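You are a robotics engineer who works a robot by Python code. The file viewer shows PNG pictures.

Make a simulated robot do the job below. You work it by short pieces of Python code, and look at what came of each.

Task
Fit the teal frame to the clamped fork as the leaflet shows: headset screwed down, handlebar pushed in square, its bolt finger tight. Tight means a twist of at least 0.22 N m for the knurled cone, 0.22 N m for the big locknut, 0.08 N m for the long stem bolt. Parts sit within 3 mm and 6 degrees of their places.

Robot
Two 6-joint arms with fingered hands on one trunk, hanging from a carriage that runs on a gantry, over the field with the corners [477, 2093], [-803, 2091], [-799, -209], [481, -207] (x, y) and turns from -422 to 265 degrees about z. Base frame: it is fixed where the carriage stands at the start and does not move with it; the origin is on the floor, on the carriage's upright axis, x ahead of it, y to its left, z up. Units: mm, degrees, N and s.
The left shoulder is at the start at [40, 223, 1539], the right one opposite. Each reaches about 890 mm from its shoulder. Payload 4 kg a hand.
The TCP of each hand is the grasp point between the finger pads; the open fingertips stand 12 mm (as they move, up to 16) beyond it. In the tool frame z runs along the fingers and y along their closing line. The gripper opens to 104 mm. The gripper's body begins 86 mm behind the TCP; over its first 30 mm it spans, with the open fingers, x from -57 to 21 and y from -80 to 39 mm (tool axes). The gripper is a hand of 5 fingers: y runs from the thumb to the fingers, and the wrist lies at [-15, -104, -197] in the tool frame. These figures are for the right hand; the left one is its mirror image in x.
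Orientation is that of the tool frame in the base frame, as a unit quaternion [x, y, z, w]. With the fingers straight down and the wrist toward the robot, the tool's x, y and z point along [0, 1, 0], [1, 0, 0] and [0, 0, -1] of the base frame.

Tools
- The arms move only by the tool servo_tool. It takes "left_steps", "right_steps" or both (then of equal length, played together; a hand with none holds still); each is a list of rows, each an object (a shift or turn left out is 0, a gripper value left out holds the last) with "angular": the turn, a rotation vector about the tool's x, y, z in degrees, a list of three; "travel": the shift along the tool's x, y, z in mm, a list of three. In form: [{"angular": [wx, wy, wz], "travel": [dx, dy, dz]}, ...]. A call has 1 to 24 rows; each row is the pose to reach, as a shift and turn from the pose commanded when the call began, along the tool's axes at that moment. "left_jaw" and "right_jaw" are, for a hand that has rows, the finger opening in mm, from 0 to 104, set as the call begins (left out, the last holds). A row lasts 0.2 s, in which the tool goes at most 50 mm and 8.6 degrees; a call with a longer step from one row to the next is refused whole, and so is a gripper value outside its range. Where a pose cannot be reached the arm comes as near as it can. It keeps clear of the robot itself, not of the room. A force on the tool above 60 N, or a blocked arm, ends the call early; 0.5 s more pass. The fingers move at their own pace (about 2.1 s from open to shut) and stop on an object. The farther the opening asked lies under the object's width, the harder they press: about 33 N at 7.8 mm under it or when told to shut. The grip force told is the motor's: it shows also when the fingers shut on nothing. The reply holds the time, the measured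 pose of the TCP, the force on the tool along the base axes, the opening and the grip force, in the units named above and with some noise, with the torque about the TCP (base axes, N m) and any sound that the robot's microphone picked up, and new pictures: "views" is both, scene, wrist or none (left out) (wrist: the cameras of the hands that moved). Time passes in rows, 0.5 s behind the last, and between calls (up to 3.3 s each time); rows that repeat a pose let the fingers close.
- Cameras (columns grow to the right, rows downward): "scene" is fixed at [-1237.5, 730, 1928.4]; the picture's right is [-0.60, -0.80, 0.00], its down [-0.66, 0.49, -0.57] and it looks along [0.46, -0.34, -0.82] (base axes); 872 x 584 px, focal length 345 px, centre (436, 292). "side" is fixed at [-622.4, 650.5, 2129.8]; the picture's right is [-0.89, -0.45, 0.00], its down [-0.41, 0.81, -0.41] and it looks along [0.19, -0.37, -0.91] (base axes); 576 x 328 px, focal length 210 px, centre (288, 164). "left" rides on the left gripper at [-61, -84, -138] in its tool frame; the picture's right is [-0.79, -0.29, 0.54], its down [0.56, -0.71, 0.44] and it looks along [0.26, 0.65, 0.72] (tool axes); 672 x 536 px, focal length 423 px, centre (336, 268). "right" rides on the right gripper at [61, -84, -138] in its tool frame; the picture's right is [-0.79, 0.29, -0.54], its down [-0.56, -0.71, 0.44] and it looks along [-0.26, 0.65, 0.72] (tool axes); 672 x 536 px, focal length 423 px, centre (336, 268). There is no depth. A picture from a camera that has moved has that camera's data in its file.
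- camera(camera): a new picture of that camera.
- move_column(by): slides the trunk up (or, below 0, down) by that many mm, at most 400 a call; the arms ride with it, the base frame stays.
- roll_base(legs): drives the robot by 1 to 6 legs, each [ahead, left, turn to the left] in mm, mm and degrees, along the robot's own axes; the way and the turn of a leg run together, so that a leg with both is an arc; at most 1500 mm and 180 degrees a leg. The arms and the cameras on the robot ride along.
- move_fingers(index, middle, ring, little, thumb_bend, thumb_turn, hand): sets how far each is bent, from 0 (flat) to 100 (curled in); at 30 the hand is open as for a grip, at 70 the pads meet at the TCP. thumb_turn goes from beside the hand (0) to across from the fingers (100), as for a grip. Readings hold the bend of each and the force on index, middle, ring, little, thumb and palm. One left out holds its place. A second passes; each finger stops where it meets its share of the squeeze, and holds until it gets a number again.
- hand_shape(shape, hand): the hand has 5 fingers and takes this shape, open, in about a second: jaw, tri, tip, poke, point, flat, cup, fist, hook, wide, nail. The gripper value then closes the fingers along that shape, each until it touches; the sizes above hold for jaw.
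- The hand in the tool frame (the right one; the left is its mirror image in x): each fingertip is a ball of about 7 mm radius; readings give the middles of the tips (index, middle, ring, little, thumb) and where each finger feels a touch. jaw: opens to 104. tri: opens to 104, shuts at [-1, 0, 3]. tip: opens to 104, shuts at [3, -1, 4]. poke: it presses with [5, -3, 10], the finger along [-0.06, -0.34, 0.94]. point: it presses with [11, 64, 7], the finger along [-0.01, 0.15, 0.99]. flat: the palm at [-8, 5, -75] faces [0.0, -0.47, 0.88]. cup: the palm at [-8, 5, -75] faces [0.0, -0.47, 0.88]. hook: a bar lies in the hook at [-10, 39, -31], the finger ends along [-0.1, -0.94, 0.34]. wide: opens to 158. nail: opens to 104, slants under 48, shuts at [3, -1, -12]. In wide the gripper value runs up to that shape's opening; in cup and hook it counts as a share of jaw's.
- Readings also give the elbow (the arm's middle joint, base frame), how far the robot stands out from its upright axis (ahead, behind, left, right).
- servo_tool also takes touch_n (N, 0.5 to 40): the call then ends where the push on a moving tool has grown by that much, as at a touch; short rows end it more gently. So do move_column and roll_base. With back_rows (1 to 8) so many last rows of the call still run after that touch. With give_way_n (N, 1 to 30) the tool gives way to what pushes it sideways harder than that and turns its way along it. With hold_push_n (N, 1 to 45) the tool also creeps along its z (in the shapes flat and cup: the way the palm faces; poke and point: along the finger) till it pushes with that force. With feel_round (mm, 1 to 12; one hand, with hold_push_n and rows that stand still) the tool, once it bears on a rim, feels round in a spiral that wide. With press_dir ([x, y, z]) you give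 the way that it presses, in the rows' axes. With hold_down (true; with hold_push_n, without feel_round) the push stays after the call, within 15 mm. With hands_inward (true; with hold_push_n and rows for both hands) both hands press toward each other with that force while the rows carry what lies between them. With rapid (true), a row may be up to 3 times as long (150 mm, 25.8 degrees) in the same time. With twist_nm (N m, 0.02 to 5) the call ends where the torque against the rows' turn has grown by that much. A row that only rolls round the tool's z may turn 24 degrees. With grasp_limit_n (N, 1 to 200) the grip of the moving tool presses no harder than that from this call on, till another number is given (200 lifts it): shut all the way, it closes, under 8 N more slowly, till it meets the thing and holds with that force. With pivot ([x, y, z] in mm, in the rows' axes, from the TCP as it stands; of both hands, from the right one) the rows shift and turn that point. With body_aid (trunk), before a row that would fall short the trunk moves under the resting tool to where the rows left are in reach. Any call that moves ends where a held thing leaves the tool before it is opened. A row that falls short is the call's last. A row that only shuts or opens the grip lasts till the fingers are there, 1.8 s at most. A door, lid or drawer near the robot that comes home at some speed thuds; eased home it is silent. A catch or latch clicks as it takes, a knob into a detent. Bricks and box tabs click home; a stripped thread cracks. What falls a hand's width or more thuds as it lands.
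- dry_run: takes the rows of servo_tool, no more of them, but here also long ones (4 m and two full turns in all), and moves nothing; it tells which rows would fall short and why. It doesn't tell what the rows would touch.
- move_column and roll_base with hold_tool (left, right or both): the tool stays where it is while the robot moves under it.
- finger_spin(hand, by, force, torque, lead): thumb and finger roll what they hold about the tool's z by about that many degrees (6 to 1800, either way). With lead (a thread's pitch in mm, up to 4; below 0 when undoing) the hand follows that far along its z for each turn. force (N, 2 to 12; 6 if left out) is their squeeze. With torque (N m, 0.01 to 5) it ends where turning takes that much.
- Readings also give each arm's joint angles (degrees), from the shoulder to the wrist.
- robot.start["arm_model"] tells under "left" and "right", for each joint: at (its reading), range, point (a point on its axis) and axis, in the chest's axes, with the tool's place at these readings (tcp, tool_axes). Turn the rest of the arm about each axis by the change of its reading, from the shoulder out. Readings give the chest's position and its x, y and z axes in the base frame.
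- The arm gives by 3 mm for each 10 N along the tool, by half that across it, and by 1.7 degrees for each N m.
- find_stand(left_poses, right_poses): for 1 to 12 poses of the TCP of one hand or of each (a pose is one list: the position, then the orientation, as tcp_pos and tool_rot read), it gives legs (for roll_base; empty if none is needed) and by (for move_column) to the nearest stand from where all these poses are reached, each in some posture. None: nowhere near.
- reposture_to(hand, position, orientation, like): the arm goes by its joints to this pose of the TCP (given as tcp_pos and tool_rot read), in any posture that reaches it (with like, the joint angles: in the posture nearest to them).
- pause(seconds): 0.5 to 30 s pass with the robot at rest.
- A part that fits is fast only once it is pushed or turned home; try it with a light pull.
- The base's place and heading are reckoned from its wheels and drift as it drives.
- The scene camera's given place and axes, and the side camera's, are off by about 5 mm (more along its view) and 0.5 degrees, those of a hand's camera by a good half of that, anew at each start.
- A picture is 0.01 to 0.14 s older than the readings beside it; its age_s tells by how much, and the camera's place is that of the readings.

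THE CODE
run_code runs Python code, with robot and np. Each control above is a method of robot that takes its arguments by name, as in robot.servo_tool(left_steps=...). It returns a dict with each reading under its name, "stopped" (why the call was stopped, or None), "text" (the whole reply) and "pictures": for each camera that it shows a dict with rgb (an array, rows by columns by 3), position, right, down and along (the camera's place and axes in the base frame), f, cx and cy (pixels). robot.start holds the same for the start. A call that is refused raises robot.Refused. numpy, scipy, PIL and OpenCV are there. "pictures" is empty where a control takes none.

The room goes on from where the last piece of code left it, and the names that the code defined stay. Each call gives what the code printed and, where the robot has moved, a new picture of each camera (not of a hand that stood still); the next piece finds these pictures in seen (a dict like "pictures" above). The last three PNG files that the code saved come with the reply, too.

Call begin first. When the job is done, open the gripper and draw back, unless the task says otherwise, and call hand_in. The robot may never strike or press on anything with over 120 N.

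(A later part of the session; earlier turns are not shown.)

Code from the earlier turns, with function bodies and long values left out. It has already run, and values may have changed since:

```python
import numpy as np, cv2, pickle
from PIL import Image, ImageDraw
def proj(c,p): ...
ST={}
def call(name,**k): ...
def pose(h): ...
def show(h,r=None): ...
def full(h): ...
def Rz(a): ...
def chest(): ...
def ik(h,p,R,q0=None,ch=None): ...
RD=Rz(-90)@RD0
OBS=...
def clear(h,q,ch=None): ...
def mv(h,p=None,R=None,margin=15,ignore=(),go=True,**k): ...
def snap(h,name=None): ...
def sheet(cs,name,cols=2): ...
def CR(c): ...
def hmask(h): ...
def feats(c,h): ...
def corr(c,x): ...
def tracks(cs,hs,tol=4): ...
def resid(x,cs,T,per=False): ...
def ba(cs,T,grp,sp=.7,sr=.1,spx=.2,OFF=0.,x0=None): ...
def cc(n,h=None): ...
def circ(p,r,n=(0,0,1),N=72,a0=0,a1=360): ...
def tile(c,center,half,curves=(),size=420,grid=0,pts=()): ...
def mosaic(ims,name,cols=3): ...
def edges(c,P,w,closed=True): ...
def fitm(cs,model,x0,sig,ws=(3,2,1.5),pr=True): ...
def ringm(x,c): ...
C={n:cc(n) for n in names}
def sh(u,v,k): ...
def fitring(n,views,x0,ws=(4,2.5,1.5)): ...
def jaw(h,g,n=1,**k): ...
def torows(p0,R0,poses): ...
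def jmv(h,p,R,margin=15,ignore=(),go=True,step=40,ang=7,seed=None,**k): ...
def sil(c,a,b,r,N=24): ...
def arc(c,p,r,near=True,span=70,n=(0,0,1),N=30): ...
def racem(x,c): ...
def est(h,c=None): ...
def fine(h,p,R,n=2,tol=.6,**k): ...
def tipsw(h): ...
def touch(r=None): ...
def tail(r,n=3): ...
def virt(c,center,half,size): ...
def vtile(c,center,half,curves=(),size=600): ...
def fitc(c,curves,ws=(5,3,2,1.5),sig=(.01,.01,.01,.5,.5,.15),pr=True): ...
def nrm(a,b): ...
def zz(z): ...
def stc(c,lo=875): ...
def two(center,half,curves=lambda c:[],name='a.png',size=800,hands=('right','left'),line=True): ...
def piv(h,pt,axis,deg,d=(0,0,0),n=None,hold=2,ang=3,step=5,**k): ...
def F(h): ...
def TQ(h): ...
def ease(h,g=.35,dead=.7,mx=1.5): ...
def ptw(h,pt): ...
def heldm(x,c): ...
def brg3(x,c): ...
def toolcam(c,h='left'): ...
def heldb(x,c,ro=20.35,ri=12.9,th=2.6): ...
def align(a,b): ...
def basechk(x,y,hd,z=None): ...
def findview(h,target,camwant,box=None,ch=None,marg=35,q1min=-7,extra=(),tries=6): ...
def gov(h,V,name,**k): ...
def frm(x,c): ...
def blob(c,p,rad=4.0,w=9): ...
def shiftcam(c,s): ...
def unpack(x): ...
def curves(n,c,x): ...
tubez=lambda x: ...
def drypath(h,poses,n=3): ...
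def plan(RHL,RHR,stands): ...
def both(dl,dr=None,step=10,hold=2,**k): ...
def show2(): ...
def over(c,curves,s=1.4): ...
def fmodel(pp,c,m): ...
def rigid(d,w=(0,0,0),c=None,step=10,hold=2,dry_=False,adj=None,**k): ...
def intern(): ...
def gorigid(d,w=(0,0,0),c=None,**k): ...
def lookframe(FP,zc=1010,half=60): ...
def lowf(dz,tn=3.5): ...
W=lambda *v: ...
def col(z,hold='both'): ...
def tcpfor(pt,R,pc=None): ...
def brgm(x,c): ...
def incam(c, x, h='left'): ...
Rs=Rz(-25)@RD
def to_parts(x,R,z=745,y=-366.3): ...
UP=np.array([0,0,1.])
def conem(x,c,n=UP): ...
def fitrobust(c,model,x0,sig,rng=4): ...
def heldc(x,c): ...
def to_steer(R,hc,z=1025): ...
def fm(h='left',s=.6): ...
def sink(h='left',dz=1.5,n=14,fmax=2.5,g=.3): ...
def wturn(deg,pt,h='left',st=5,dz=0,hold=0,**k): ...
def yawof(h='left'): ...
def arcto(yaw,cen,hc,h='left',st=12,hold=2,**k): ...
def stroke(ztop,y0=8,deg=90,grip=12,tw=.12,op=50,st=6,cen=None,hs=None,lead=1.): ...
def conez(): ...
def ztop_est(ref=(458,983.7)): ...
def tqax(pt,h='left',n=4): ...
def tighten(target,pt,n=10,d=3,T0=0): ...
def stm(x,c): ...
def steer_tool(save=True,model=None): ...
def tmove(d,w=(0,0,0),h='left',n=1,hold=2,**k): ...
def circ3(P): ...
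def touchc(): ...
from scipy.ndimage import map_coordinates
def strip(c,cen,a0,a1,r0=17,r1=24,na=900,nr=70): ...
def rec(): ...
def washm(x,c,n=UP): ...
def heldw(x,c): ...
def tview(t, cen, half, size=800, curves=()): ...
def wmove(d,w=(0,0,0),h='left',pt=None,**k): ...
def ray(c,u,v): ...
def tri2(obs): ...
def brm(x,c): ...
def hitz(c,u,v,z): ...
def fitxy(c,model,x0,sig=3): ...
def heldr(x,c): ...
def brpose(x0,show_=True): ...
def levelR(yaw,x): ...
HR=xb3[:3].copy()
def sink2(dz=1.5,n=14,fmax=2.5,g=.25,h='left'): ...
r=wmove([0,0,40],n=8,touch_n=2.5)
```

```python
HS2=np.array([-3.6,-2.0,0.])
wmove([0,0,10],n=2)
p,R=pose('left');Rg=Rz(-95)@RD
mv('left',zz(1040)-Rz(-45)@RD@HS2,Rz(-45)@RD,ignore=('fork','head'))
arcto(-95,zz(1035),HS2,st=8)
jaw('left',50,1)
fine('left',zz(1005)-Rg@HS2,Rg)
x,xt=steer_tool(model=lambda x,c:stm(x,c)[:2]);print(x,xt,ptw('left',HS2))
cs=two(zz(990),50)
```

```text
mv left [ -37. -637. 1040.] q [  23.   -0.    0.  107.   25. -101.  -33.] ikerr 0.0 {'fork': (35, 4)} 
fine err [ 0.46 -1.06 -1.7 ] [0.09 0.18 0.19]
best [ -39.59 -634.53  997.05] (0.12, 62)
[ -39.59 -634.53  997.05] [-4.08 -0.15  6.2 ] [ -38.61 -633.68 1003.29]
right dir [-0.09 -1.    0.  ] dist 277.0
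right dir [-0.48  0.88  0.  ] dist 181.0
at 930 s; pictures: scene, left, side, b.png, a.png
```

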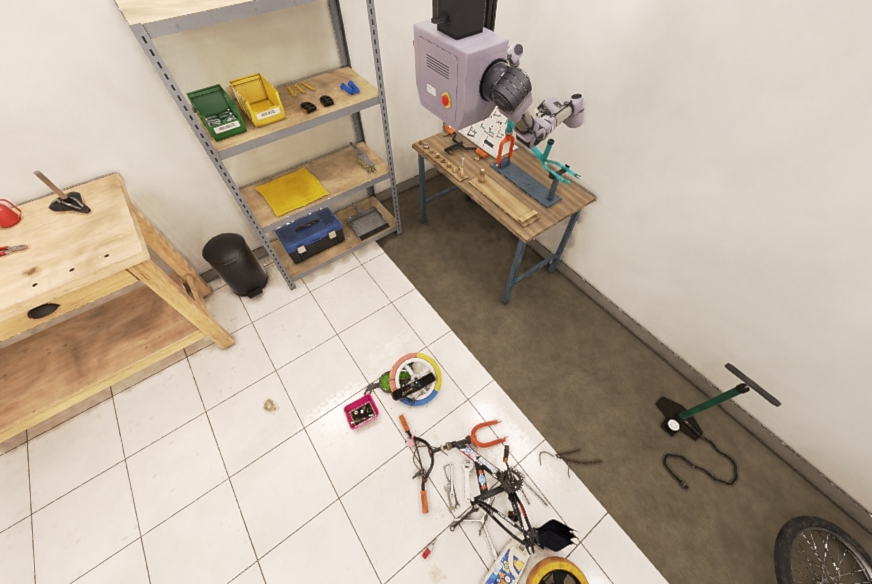

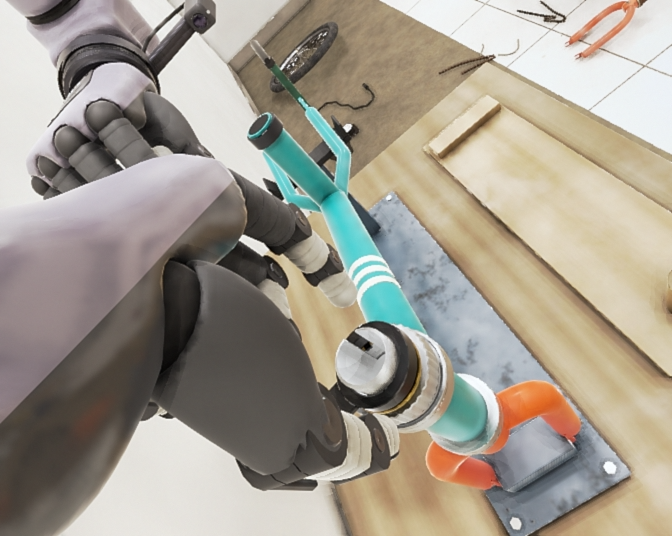

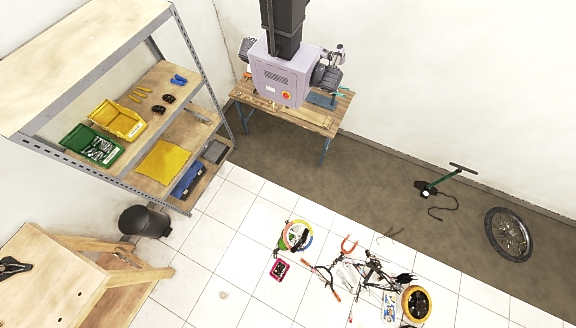

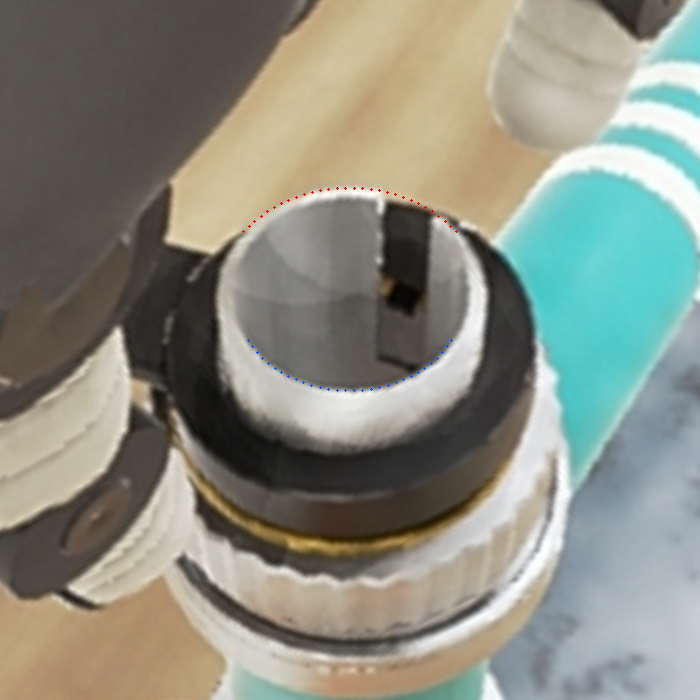

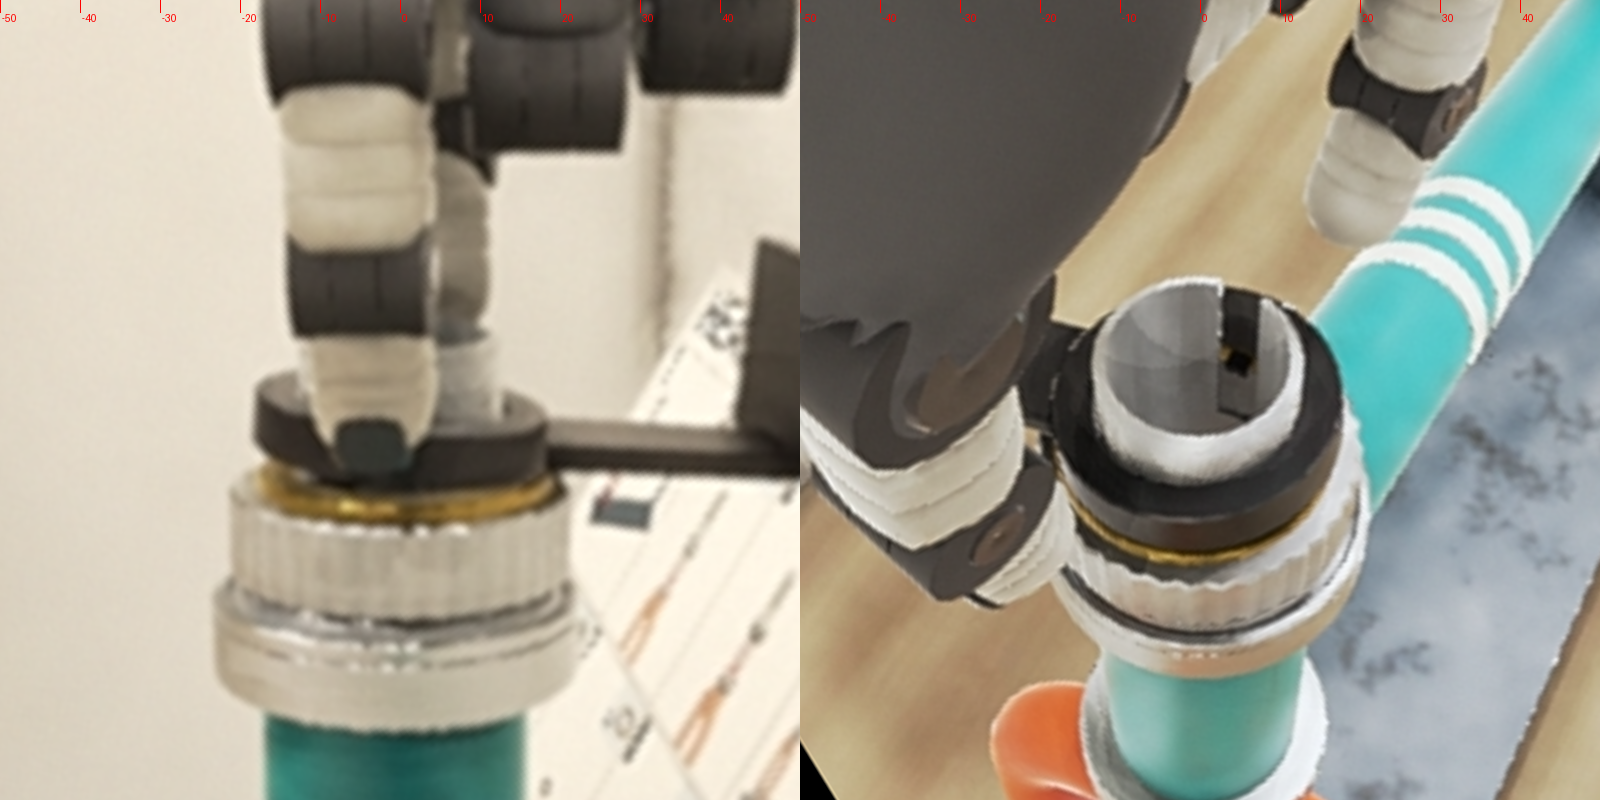

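```python
tmove([-1,0.3,12],n=6,touch_n=2);show('left')
jaw('left',10,4,grasp_limit_n=7);full('left');print(ST['left_touch'])
r=wturn(-41,HS2,st=4,hold=2,twist_nm=.12)
if not r['stopped']: r=wturn(-41,HS2,st=4,hold=2,twist_nm=.12)
cs=two(zz(990),70)
```

```text
left p [ -42.2 -637.4  992. ] F [-0.8 -0.5  0.7] T [-0.01  0.03  0.02] gap 50.1 grip 0.2 ff [0.1, 0.0, 0.0, 0.0, 0.0, 0.0] stop None
left p [ -41.9 -636.4  991.3] F [ 1.   1.8 -0.1] T [-0.04  0.    0.02] gap 30.8 grip 7.0 ff [6.4, 0.0, 0.1, 0.0, 7.9, 0.0] stop None
  axes x [-0.08 -1.    0.  ] y [-1.    0.08  0.  ] z [-0.  0. -1.] q [33.4, 3.1, 0.0, 83.1, 44.0, -113.9, -77.1] elbow [8.5, -353.0, 1112.8]
  tips [[-7.2, 20.0, 4.7], [10.5, -2.9, -56.4], [26.8, -6.0, -63.9], [42.0, -8.4, -67.8], [0.3, -26.1, 3.3]] bend [60.0, 99.0, 100.0, 100.0, 57.0, 100.0]
[[-7.7, 16.3, 4.6], None, None, None, [0.6, -19.7, 2.5]]
yaw -54.0 c [ -38.4 -633.9  991.2] F [1.3 1.6 0.5] T [-0.02  0.04  0.02] [6.3, 0.0, 0.0, 0.1, 7.9, 0.0] None None
yaw -13.4 c [ -37.9 -632.2  992.3] F [ 1.6 -0.1 -0.1] T [ 0.    0.02 -0.03] [6.8, 0.0, 0.0, 0.0, 7.6, 0.0] None None
right dir [-0.09 -1.    0.  ] dist 277.0
right dir [-0.94 -0.35  0.  ] dist 172.0
at 939 s; pictures: scene, left, side, a.png
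```

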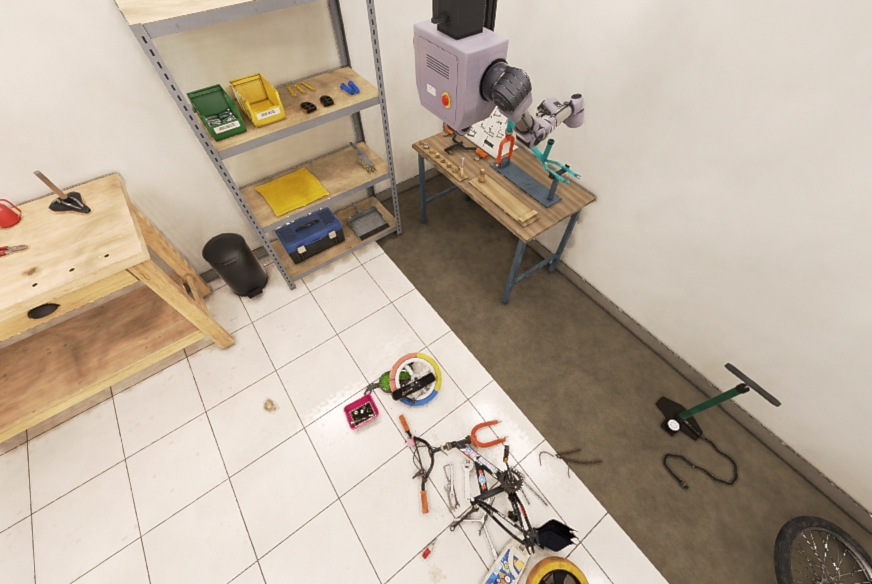

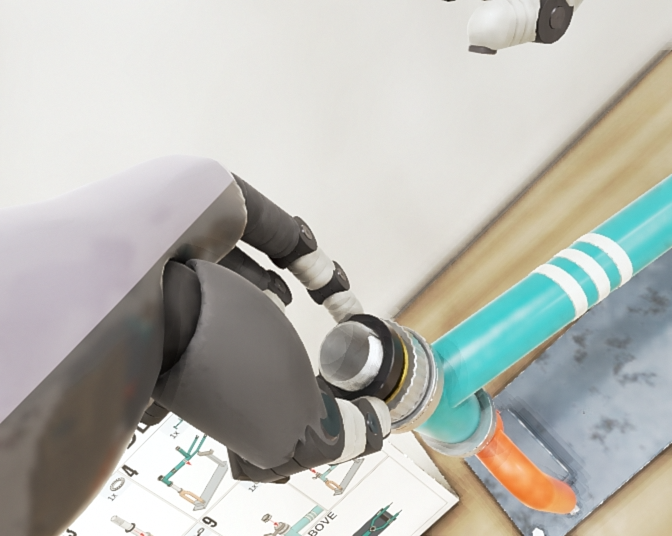

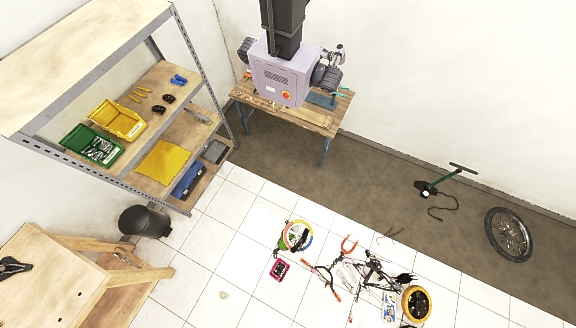

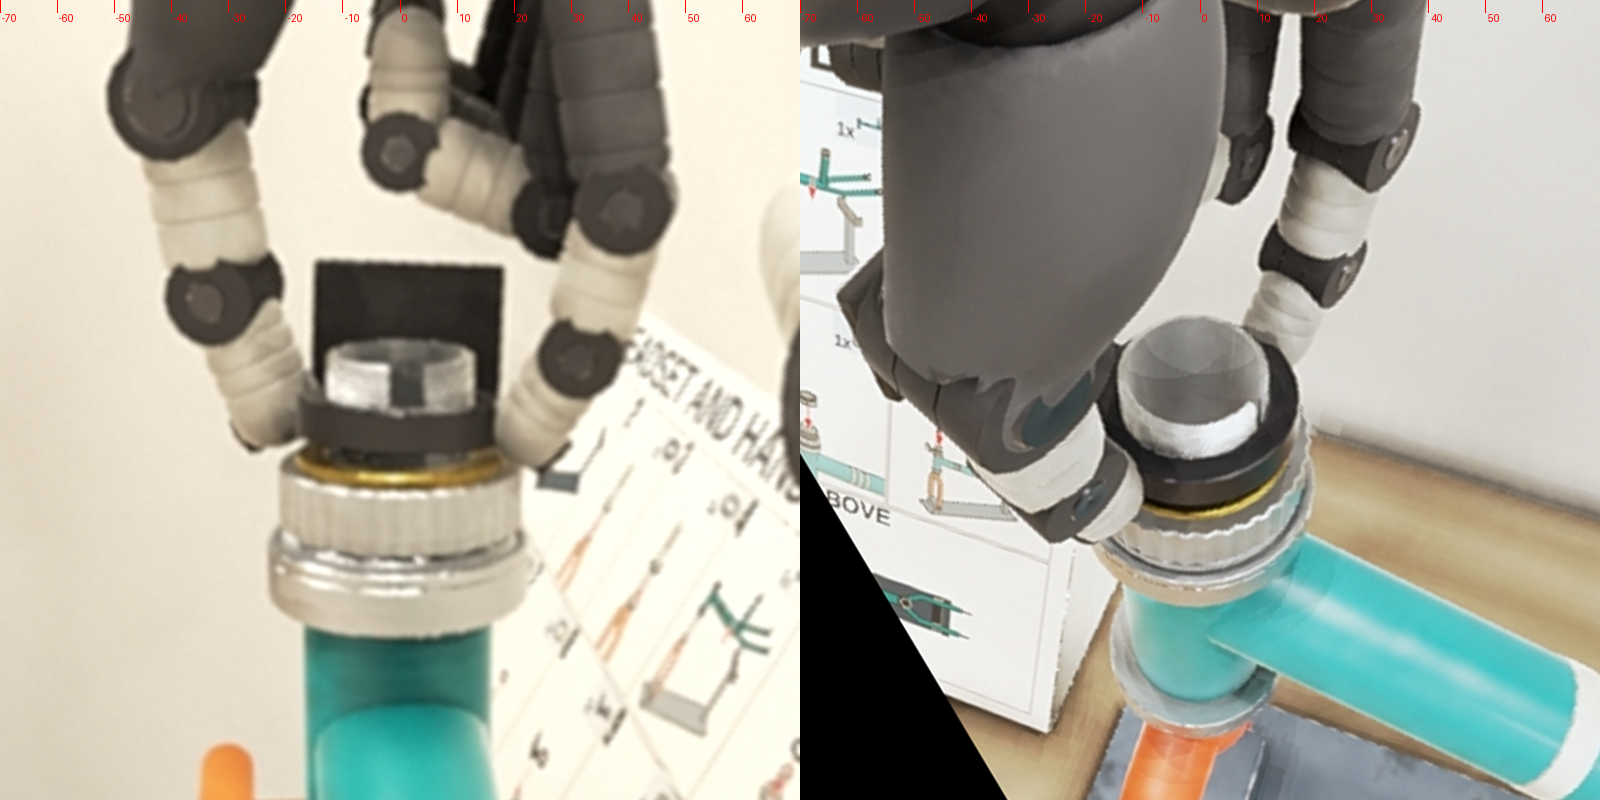

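```python
def braz(c=None,z=1004,save=None):
    c=c or cc(snap('right'));im=vtile(c,zz(995),60,[],900);A=np.array(im).astype(float).mean(2);v=im.v
    if save: im.save(save)
    def P(pt):
        uv=np.array(proj(v,np.atleast_2d(pt)));return (uv if uv.shape[-1]==2 else uv.T)[0]
    row=int(P(zz(z)+[53,0,0])[1]);L=A[row-4:row+5].mean(0);th=(L.min()+np.percentile(L,80))/2;dark=L<th
    runs=[];i=0
    while i<900:
        if dark[i]:
            j=i
            while j<900 and dark[j]:j+=1
            runs.append((i,j));i=j
        else:i+=1
    a,b=max(runs,key=lambda r:r[1]-r[0]);
    row2=int(P(zz(935))[1]) if False else None
    # steerer/cup reference: centre of head tube
    us=(a+b-1)/2
    az=np.arange(-40,40,.1);uu=np.array([P(zz(z)+54*np.array([np.cos(np.radians(t)),np.sin(np.radians(t)),0]))[0] for t in az])
    return az[np.argmin(abs(uu-us))].round(1),(b-a)/7.5
print(braz())
jaw('left',48,2);wturn(15,HS2,st=5,hold=2)
jaw('left',10,3,grasp_limit_n=7);wturn(-7.5,HS2,st=2,hold=2)
print(braz())
tmove([0,0,1.2]);show('left')
jaw('left',54,3);wmove([0,0,45],n=8,touch_n=2.5)
print(braz())
cs=two(zz(990),70)
```

```text
(np.float64(-7.2), 32.93333333333333)
yaw -28.1 c [ -38.1 -634.3  992.1] F [0.7 0.  0.2] T [ 0.    0.01 -0.01] [0.1, 0.0, 0.0, 0.0, 0.0, 0.1] None None
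yaw -20.6 c [ -39.4 -634.5  992.3] F [ 0.9  0.1 -0.7] T [ 0.02  0.   -0.04] [4.3, 0.1, 0.0, 0.0, 5.1, 0.0] None None
(np.float64(12.5), 50.4)
left p [ -36.7 -635.3  990.7] F [ 0.4  0.5 -0.5] T [ 0.02  0.   -0.01] gap 33.0 grip 4.7 ff [4.6, 0.0, 0.0, 0.0, 4.8, 0.1] stop None
(np.float64(1.4), 32.93333333333333)
right dir [-0.09 -1.    0.  ] dist 277.0
right dir [-0.97 -0.23  0.  ] dist 210.0
at 950 s; pictures: scene, left, side, a.png
```

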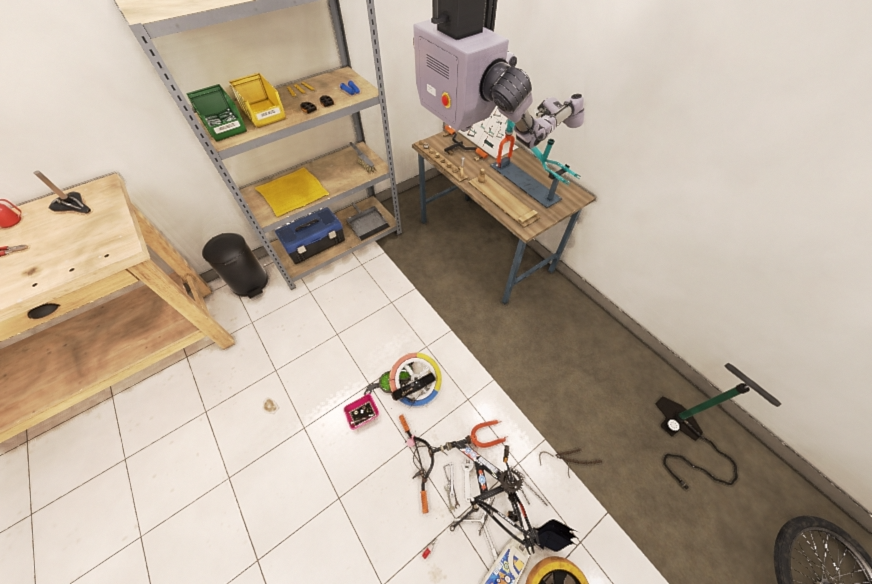

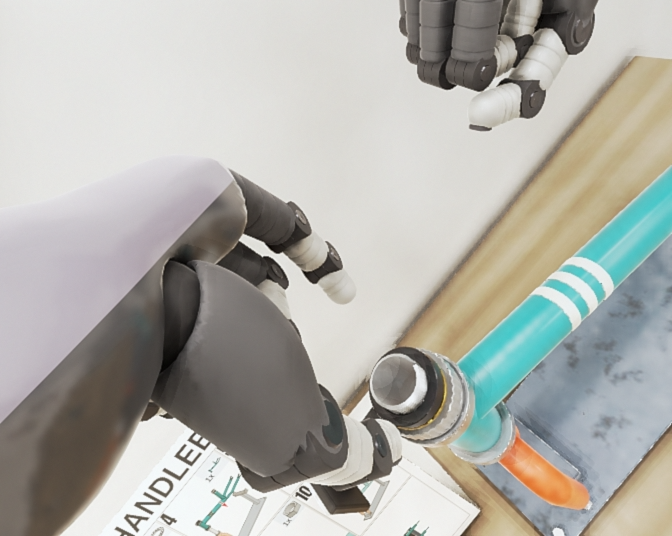

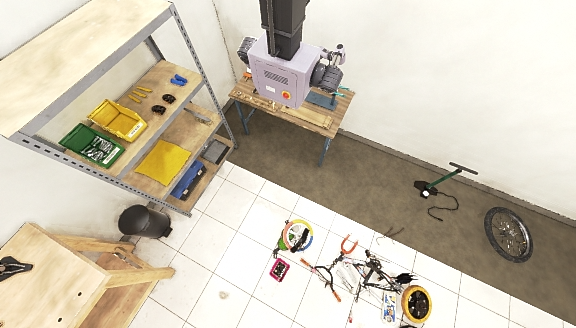

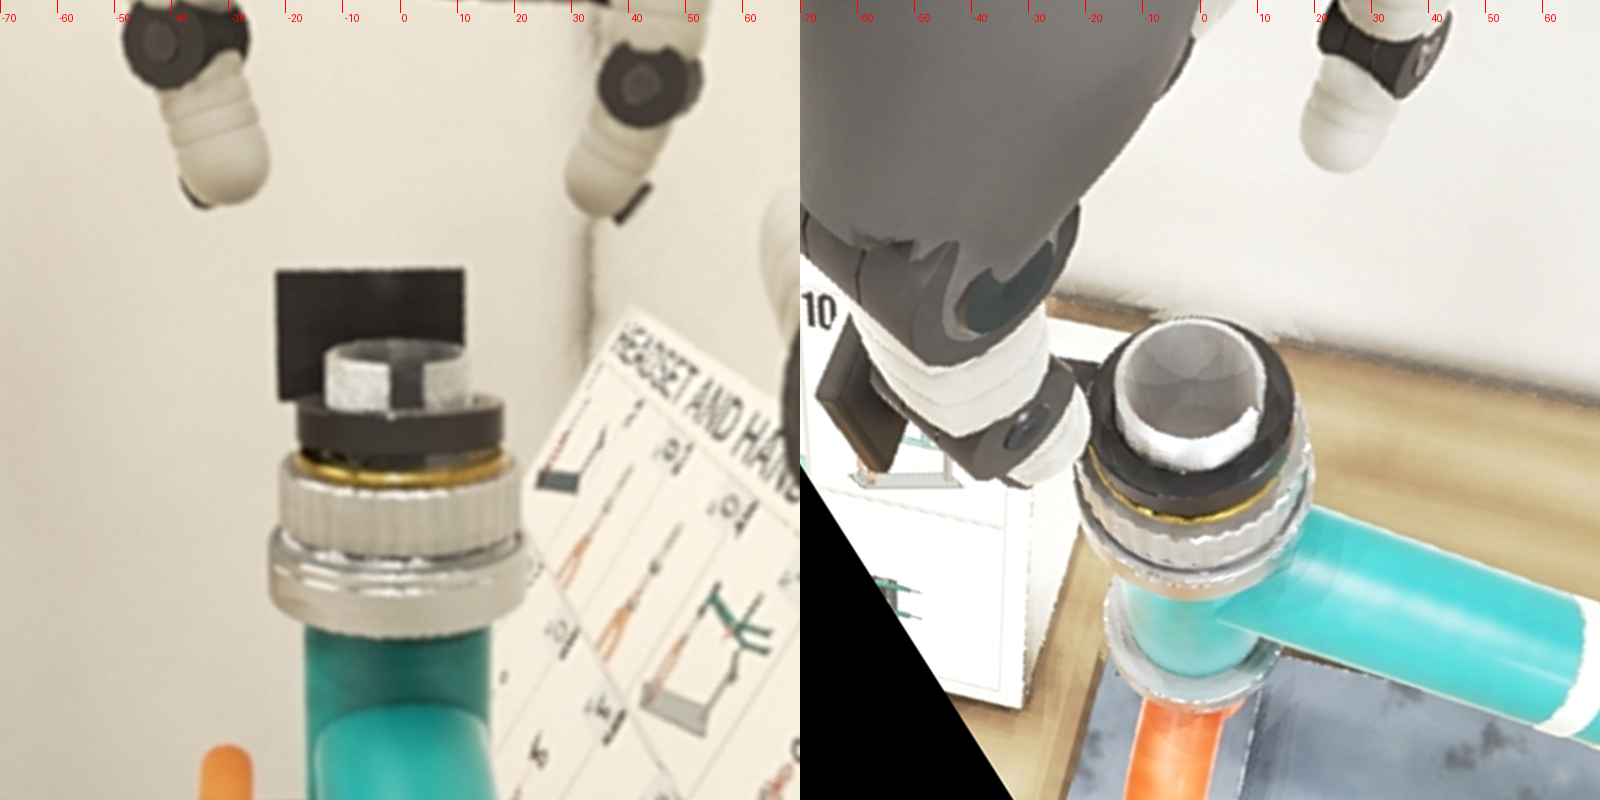

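```python
OBS['refl']=([16,-650,998],[16,-617,998],14)
for zc in (1320,1350,1385):
  ch=(np.array([-229.6,-97.6,zc]),chest()[1])
  for y in (10,25,40,55,70):
        q,e=ik('left',np.array([375,-366,686],float),Rz(y)@RD,None,ch);print(zc,y,q.round(0),round(e,1),{k:(round(v[0]),v[1]) for k,v in clear('left',q,ch).items() if v[0]<70})
def wview(c,cen,half,size=800):
    # top view: x right, y up
    g=np.linspace(-half,half,size);X,Y=np.meshgrid(g,-g);P=np.stack([cen[0]+X,cen[1]+Y,np.full_like(X,cen[2])],-1).reshape(-1,3)
    uv=np.array(proj(c,P));uv=uv if uv.shape[-1]==2 else uv.T
    im=np.stack([map_coordinates(c['rgb'][...,k].astype(float),[uv[:,1],uv[:,0]],order=3).reshape(size,size) for k in range(3)],-1)
    im=Image.fromarray(np.clip(im,0,255).astype(np.uint8));d=ImageDraw.Draw(im);s=size/2/half
    for k in range(-int(half)//10*10,int(half)+1,10):
        d.line([(size/2+k*s,0),(size/2+k*s,10)],fill=(255,0,0));d.text((size/2+k*s+2,10),str(round(cen[0]+k)),fill=(255,0,0))
        d.line([(0,size/2-k*s),(10,size/2-k*s)],fill=(255,0,0));d.text((12,size/2-k*s-4),str(round(cen[1]+k)),fill=(255,0,0))
    return im
mosaic([wview(C[n],[374,-366,688],40) for n in('b2a','b2b')],'a.png',2)
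```

```text
1320 10 [-27.  45.   0.  75.  58. -16.  -8.] 0.0 {'table': (16, 0), 'shelf': (44, 9)}
1320 25 [-27.  40.   0.  74.  20. -16.  35.] 0.0 {'table': (16, 0), 'shelf': (63, 9)}
1320 40 [-26.  37.   0.  74.  -0. -24.  64.] 0.0 {'table': (16, 0)}
1320 55 [-24.  35.   0.  75.  -8. -35.  80.] 0.0 {'table': (16, 0)}
1320 70 [-21.  32.   0.  75. -10. -46.  90.] 0.0 {'table': (16, 0)}
1350 10 [-21.  42.   0.  67.  68. -17. -24.] 0.0 {'table': (16, 0), 'shelf': (44, 9)}
1350 25 [-22.  36.   0.  67.  27. -14.  24.] 0.0 {'table': (16, 0), 'shelf': (63, 9)}
1350 40 [-21.  33.   0.  65.  -1. -19.  61.] 0.0 {'table': (16, 0)}
1350 55 [-20.  31.   0.  65. -11. -29.  79.] 0.0 {'table': (16, 0)}
1350 70 [-17.  29.   0.  66. -14. -41.  91.] 0.0 {'table': (16, 0)}
1385 10 [-13.  39.   0.  55.  84. -19. -46.] 0.0 {'table': (16, 0), 'shelf': (44, 9)}
1385 25 [-15.  33.   0.  57.  39. -12.   7.] 0.0 {'table': (16, 0), 'shelf': (63, 9)}
1385 40 [-14.  29.   0.  52.  -4. -12.  58.] 0.0 {'table': (16, 0)}
1385 55 [-13.  28.   0.  52. -18. -22.  82.] 0.0 {'table': (16, 0)}
1385 70 [-11.  26.   0.  53. -20. -33.  93.] 0.0 {'table': (16, 0)}
at 950 s; pictures: a.png
```

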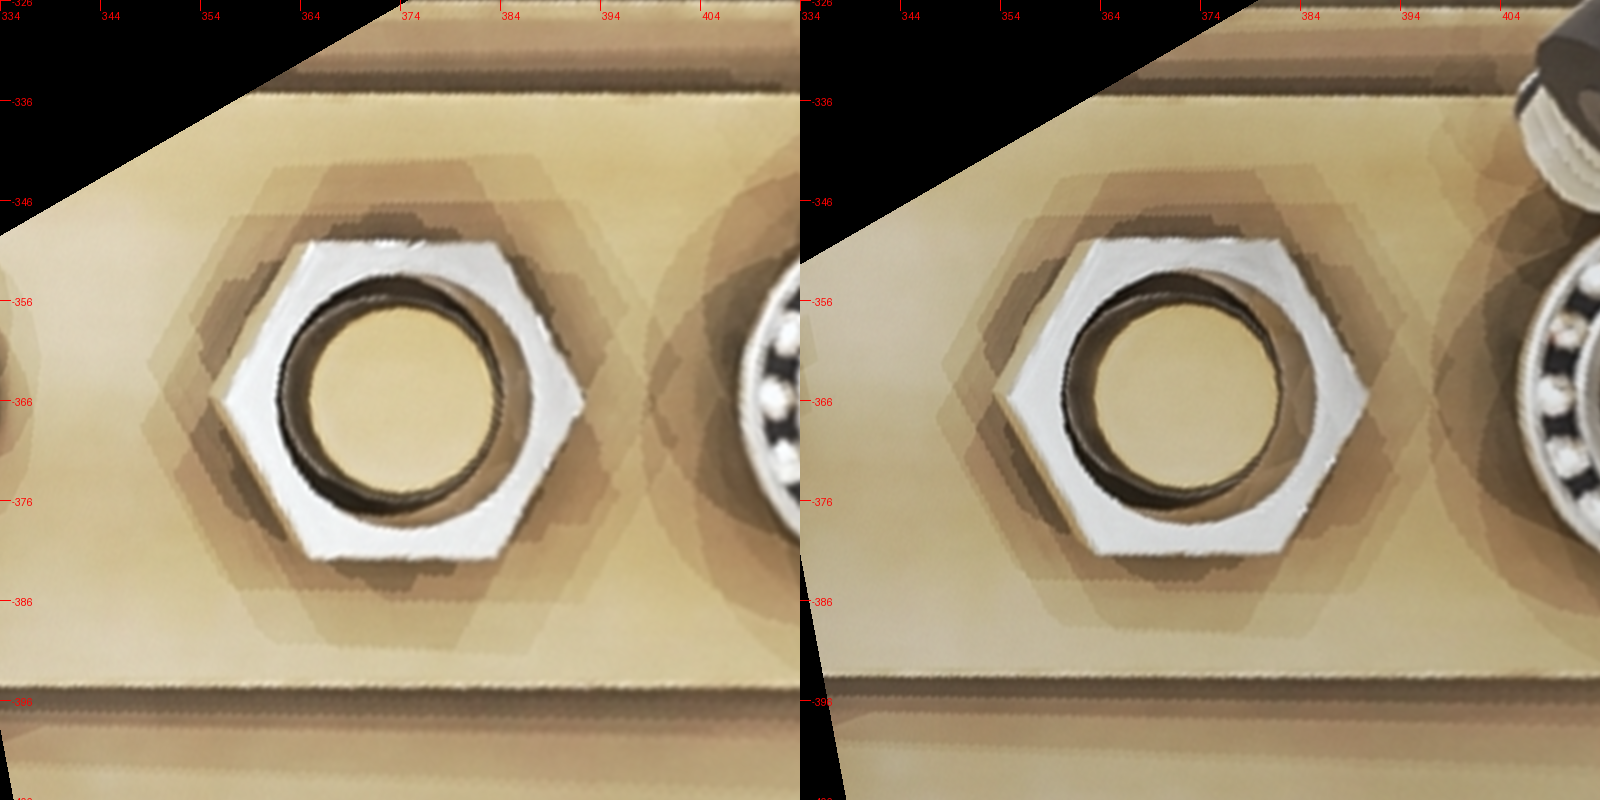

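```python
Rn=Rz(69)@RD
mv('left',pose('left')[0]*[1,1,0]+[0,0,1065],pose('left')[1])
mv('left',np.array([120,-580,1060.]),Rz(0)@RD)
jmv('left',np.array([190,-490,880.]),Rz(20)@RD)
jmv('left',np.array([300,-400,790.]),Rz(55)@RD)
jmv('left',tcpfor([373.5,-366,715],Rn),Rn);call('pause',seconds=.5)
def nutm(x,c,n=UP): return [arc(c,x[:3],12.9,True,80,n=n),arc(c,x[:3],12.9,False,80,n=n)]
c=cc(snap('left'));x=fitxy(c,nutm,[373.5,-366,687]);xt=incam(c,x);print(xt)
def hexc(x,a0,r=18.4): return np.array([x+r*np.array([np.cos(t),np.sin(t),0]) for t in np.radians(a0+60*np.arange(6))])
vtile(c,x,30,nutm(x,c)+[hexc(x,0)],700).save('a.png')
```

```text
mv left [ -36. -636. 1065.] q [ 22.  -9.   0. 112.   4. -99. -18.] ikerr 0.0 {'fork': (37, 4), 'refl': (35, 4)} 
mv left [ 120. -580. 1060.] q [  8.  24.   0. 124.  21. -92.  13.] ikerr 0.0 {'refl': (41, 0)} 
fit [ 372.16 -365.75] res 0.08 62
[-5.8 -2.3 32.6]
at 956 s; pictures: scene, left, side, a.png
```

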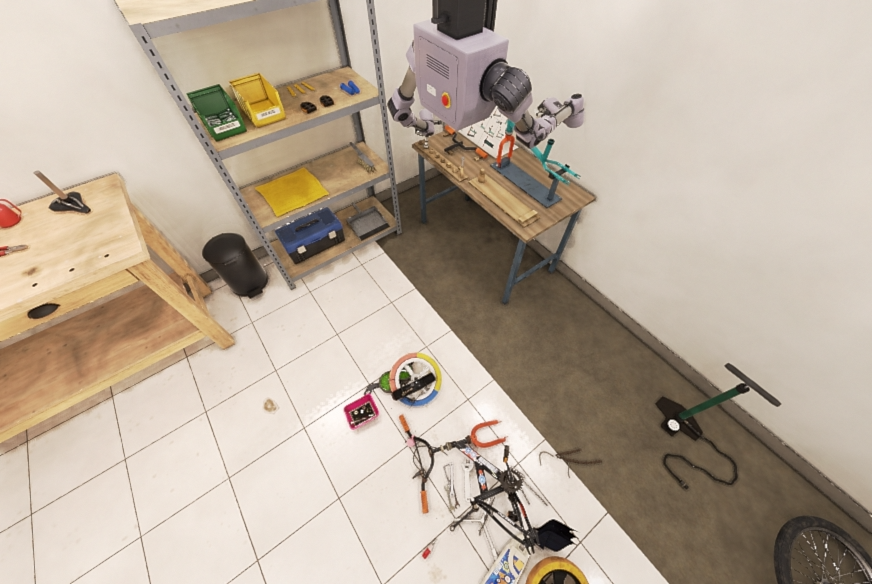

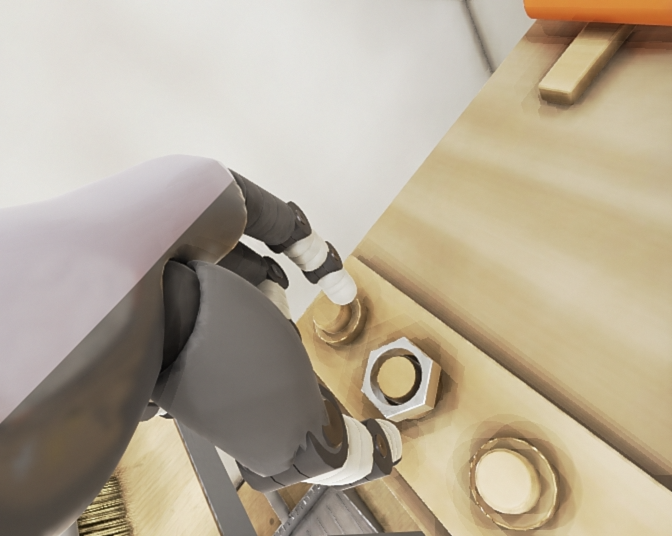

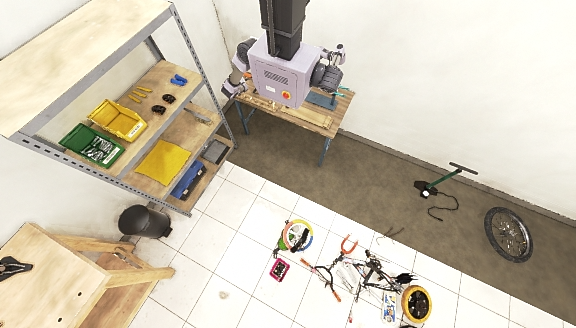

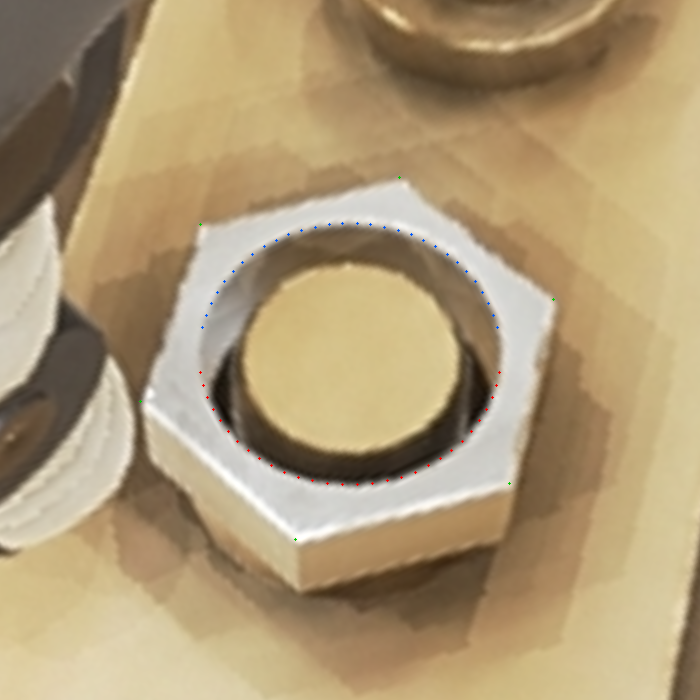

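```python
PN=np.array([-3.8,-1.5,0.])
x=fitxy(c,nutm,[372.7,-366,686.2]);xt=incam(c,x);print(xt)
r=tmove([xt[0]-PN[0],xt[1]-PN[1],15],n=3,touch_n=2)
r=tmove([0,0,xt[2]-15+0.5],n=8,touch_n=1.8);show('left')
c=cc(snap('left'));x=fitxy(c,nutm,x);xt=incam(c,x);print(xt)
if np.abs(xt[:2]-PN[:2]).max()>.6: tmove([xt[0]-PN[0],xt[1]-PN[1],0])
jaw('left',10,5,grasp_limit_n=8);full('left');print(ST['left_touch'])
r=tmove([0,0,-22],n=8,hold=0,touch_n=3);r=tmove([0,0,-36],n=4);show('left')
def heldn(x,c):
    n=-nrm(x[3],x[4]);return nutm(x,c,n)+[arc(c,x[:3]-n*10,12.9,False,40,n=n)]
c=cc(snap('left'));t=toolcam(c);xn=fitm([t],heldn,np.array([-3.8,-1.8,-.5,0,0]),[2,2,.7,5,5],(4,3,2,1.5))
def showt(t,curves,name='a.png',box=(1050,1050,1750,1750)):
    im=Image.fromarray(t['rgb']).resize((672*4,536*4),Image.BICUBIC);d=ImageDraw.Draw(im)
    for cv in curves:
        uv=np.array(proj(t,cv));uv=uv if uv.shape[-1]==2 else uv.T
        for u,v in uv*4+1.5:d.ellipse([u-1,v-1,u+1,v+1],fill=(255,0,0))
    im.crop(box).save(name)
showt(t,heldn(xn,t))
```

```text
fit [ 372.62 -365.66] res 0.01 62
[-5.56 -1.91 33.4 ]
left p [ 376.7 -362.6  687.8] F [ 0.1  0.2 -0.6] T [ 0.04  0.01 -0.01] gap 54.0 grip 0.0 ff [0.0, 0.0, 0.1, 0.0, 0.1, 0.0] stop None
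fit [ 372.39 -365.39] res 0.67 37
[-4.04 -2.95  1.27]
left p [ 375.  -362.3  686.7] F [0.5 0.  0.1] T [ 0.02 -0.02  0.02] gap 28.2 grip 8.0 ff [7.2, 0.1, 0.0, 0.0, 7.1, 0.1] stop None
  axes x [0.36 0.93 0.01] y [ 0.93 -0.36 -0.  ] z [ 0.    0.01 -1.  ] q [-11.8, 26.2, 0.0, 53.6, -19.0, -33.3, 91.7] elbow [142.5, -103.7, 1077.4]
  tips [[-7.4, 19.5, 3.8], [10.0, -2.9, -57.5], [26.1, -6.0, -63.6], [42.2, -9.6, -68.8], [-0.2, -22.8, 3.0]] bend [61.0, 99.0, 100.0, 100.0, 59.0, 100.0]
[[-6.1, 13.6, 4.4], None, None, None, [-0.5, -17.2, 2.8]]
left p [ 375.2 -362.9  743.6] F [ 0.3 -0.7 -0.3] T [ 0.04  0.01 -0.01] gap 28.2 grip 8.1 ff [7.2, 0.1, 0.1, 0.0, 7.1, 0.1] stop None
fit [-4.64 -2.08 -3.38 -0.77 -1.18] res 0.24 95
at 966 s; pictures: scene, left, side, a.png
```

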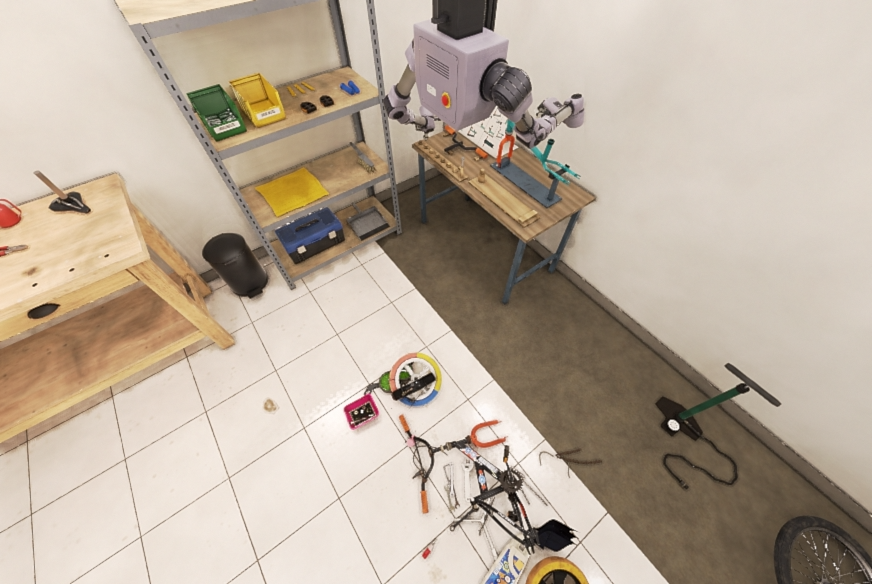

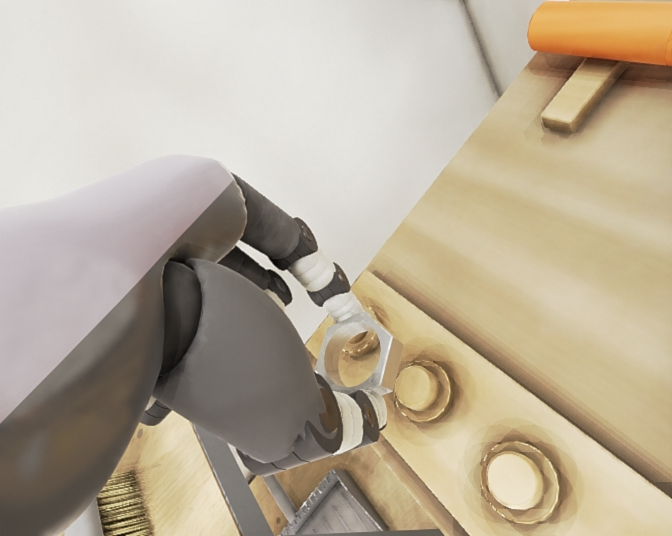

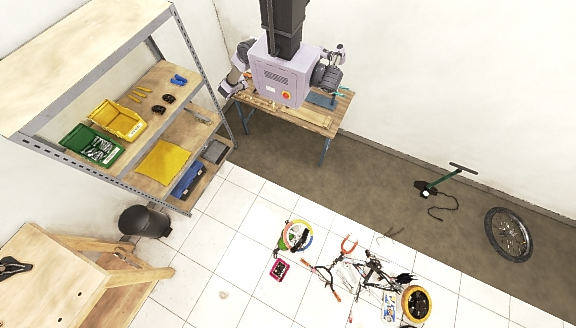

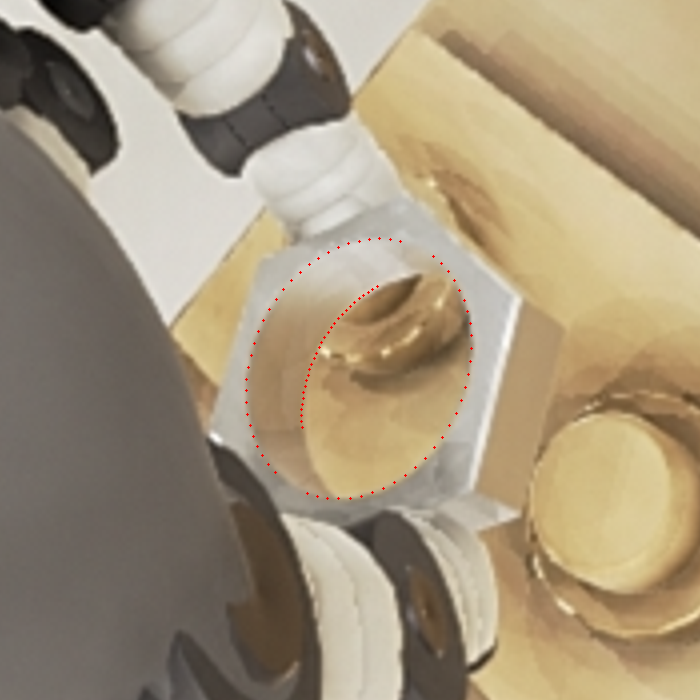

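```python
HN=xn[:3].copy()
jmv('left',np.array([300,-410,800.]),Rz(55)@RD)
def to_steer(R,hc,z=1025):
    jmv('left',np.array([190,-490,880.]),Rz(20)@RD)
    jmv('left',np.array([120,-580,1060.]),Rz(0)@RD)
    mv('left',tcpfor(zz(1055),R,hc),R)
    fine('left',tcpfor(zz(z),R,hc),R);show2()
to_steer(Rs,HN,1019)
cs=two(zz(1003),40)
```

```text
mv left [ -35. -637. 1052.] q [ 21.  -7.   0. 111.   8. -98. -21.] ikerr 0.0 {'fork': (41, 0), 'refl': (31, 0)} 
fine err [-0.96  1.16  0.56] [-0.08 -0.01  0.2 ]
L [ -37.3 -636.  1016.3] [-1.  -0.1 -0.4] [ 0.   -0.01  0.03] [7.  0.1 6.9] | R [-159.9 -682.9 1006.1] [ 0.3 -0.4 -0.5] [-0.01 -0.02 -0.02] [0. 0. 0.]
right dir [-0.09 -1.    0.  ] dist 274.0
right dir [-0.99 -0.16  0.  ] dist 181.0
at 974 s; pictures: scene, left, side, a.png
```

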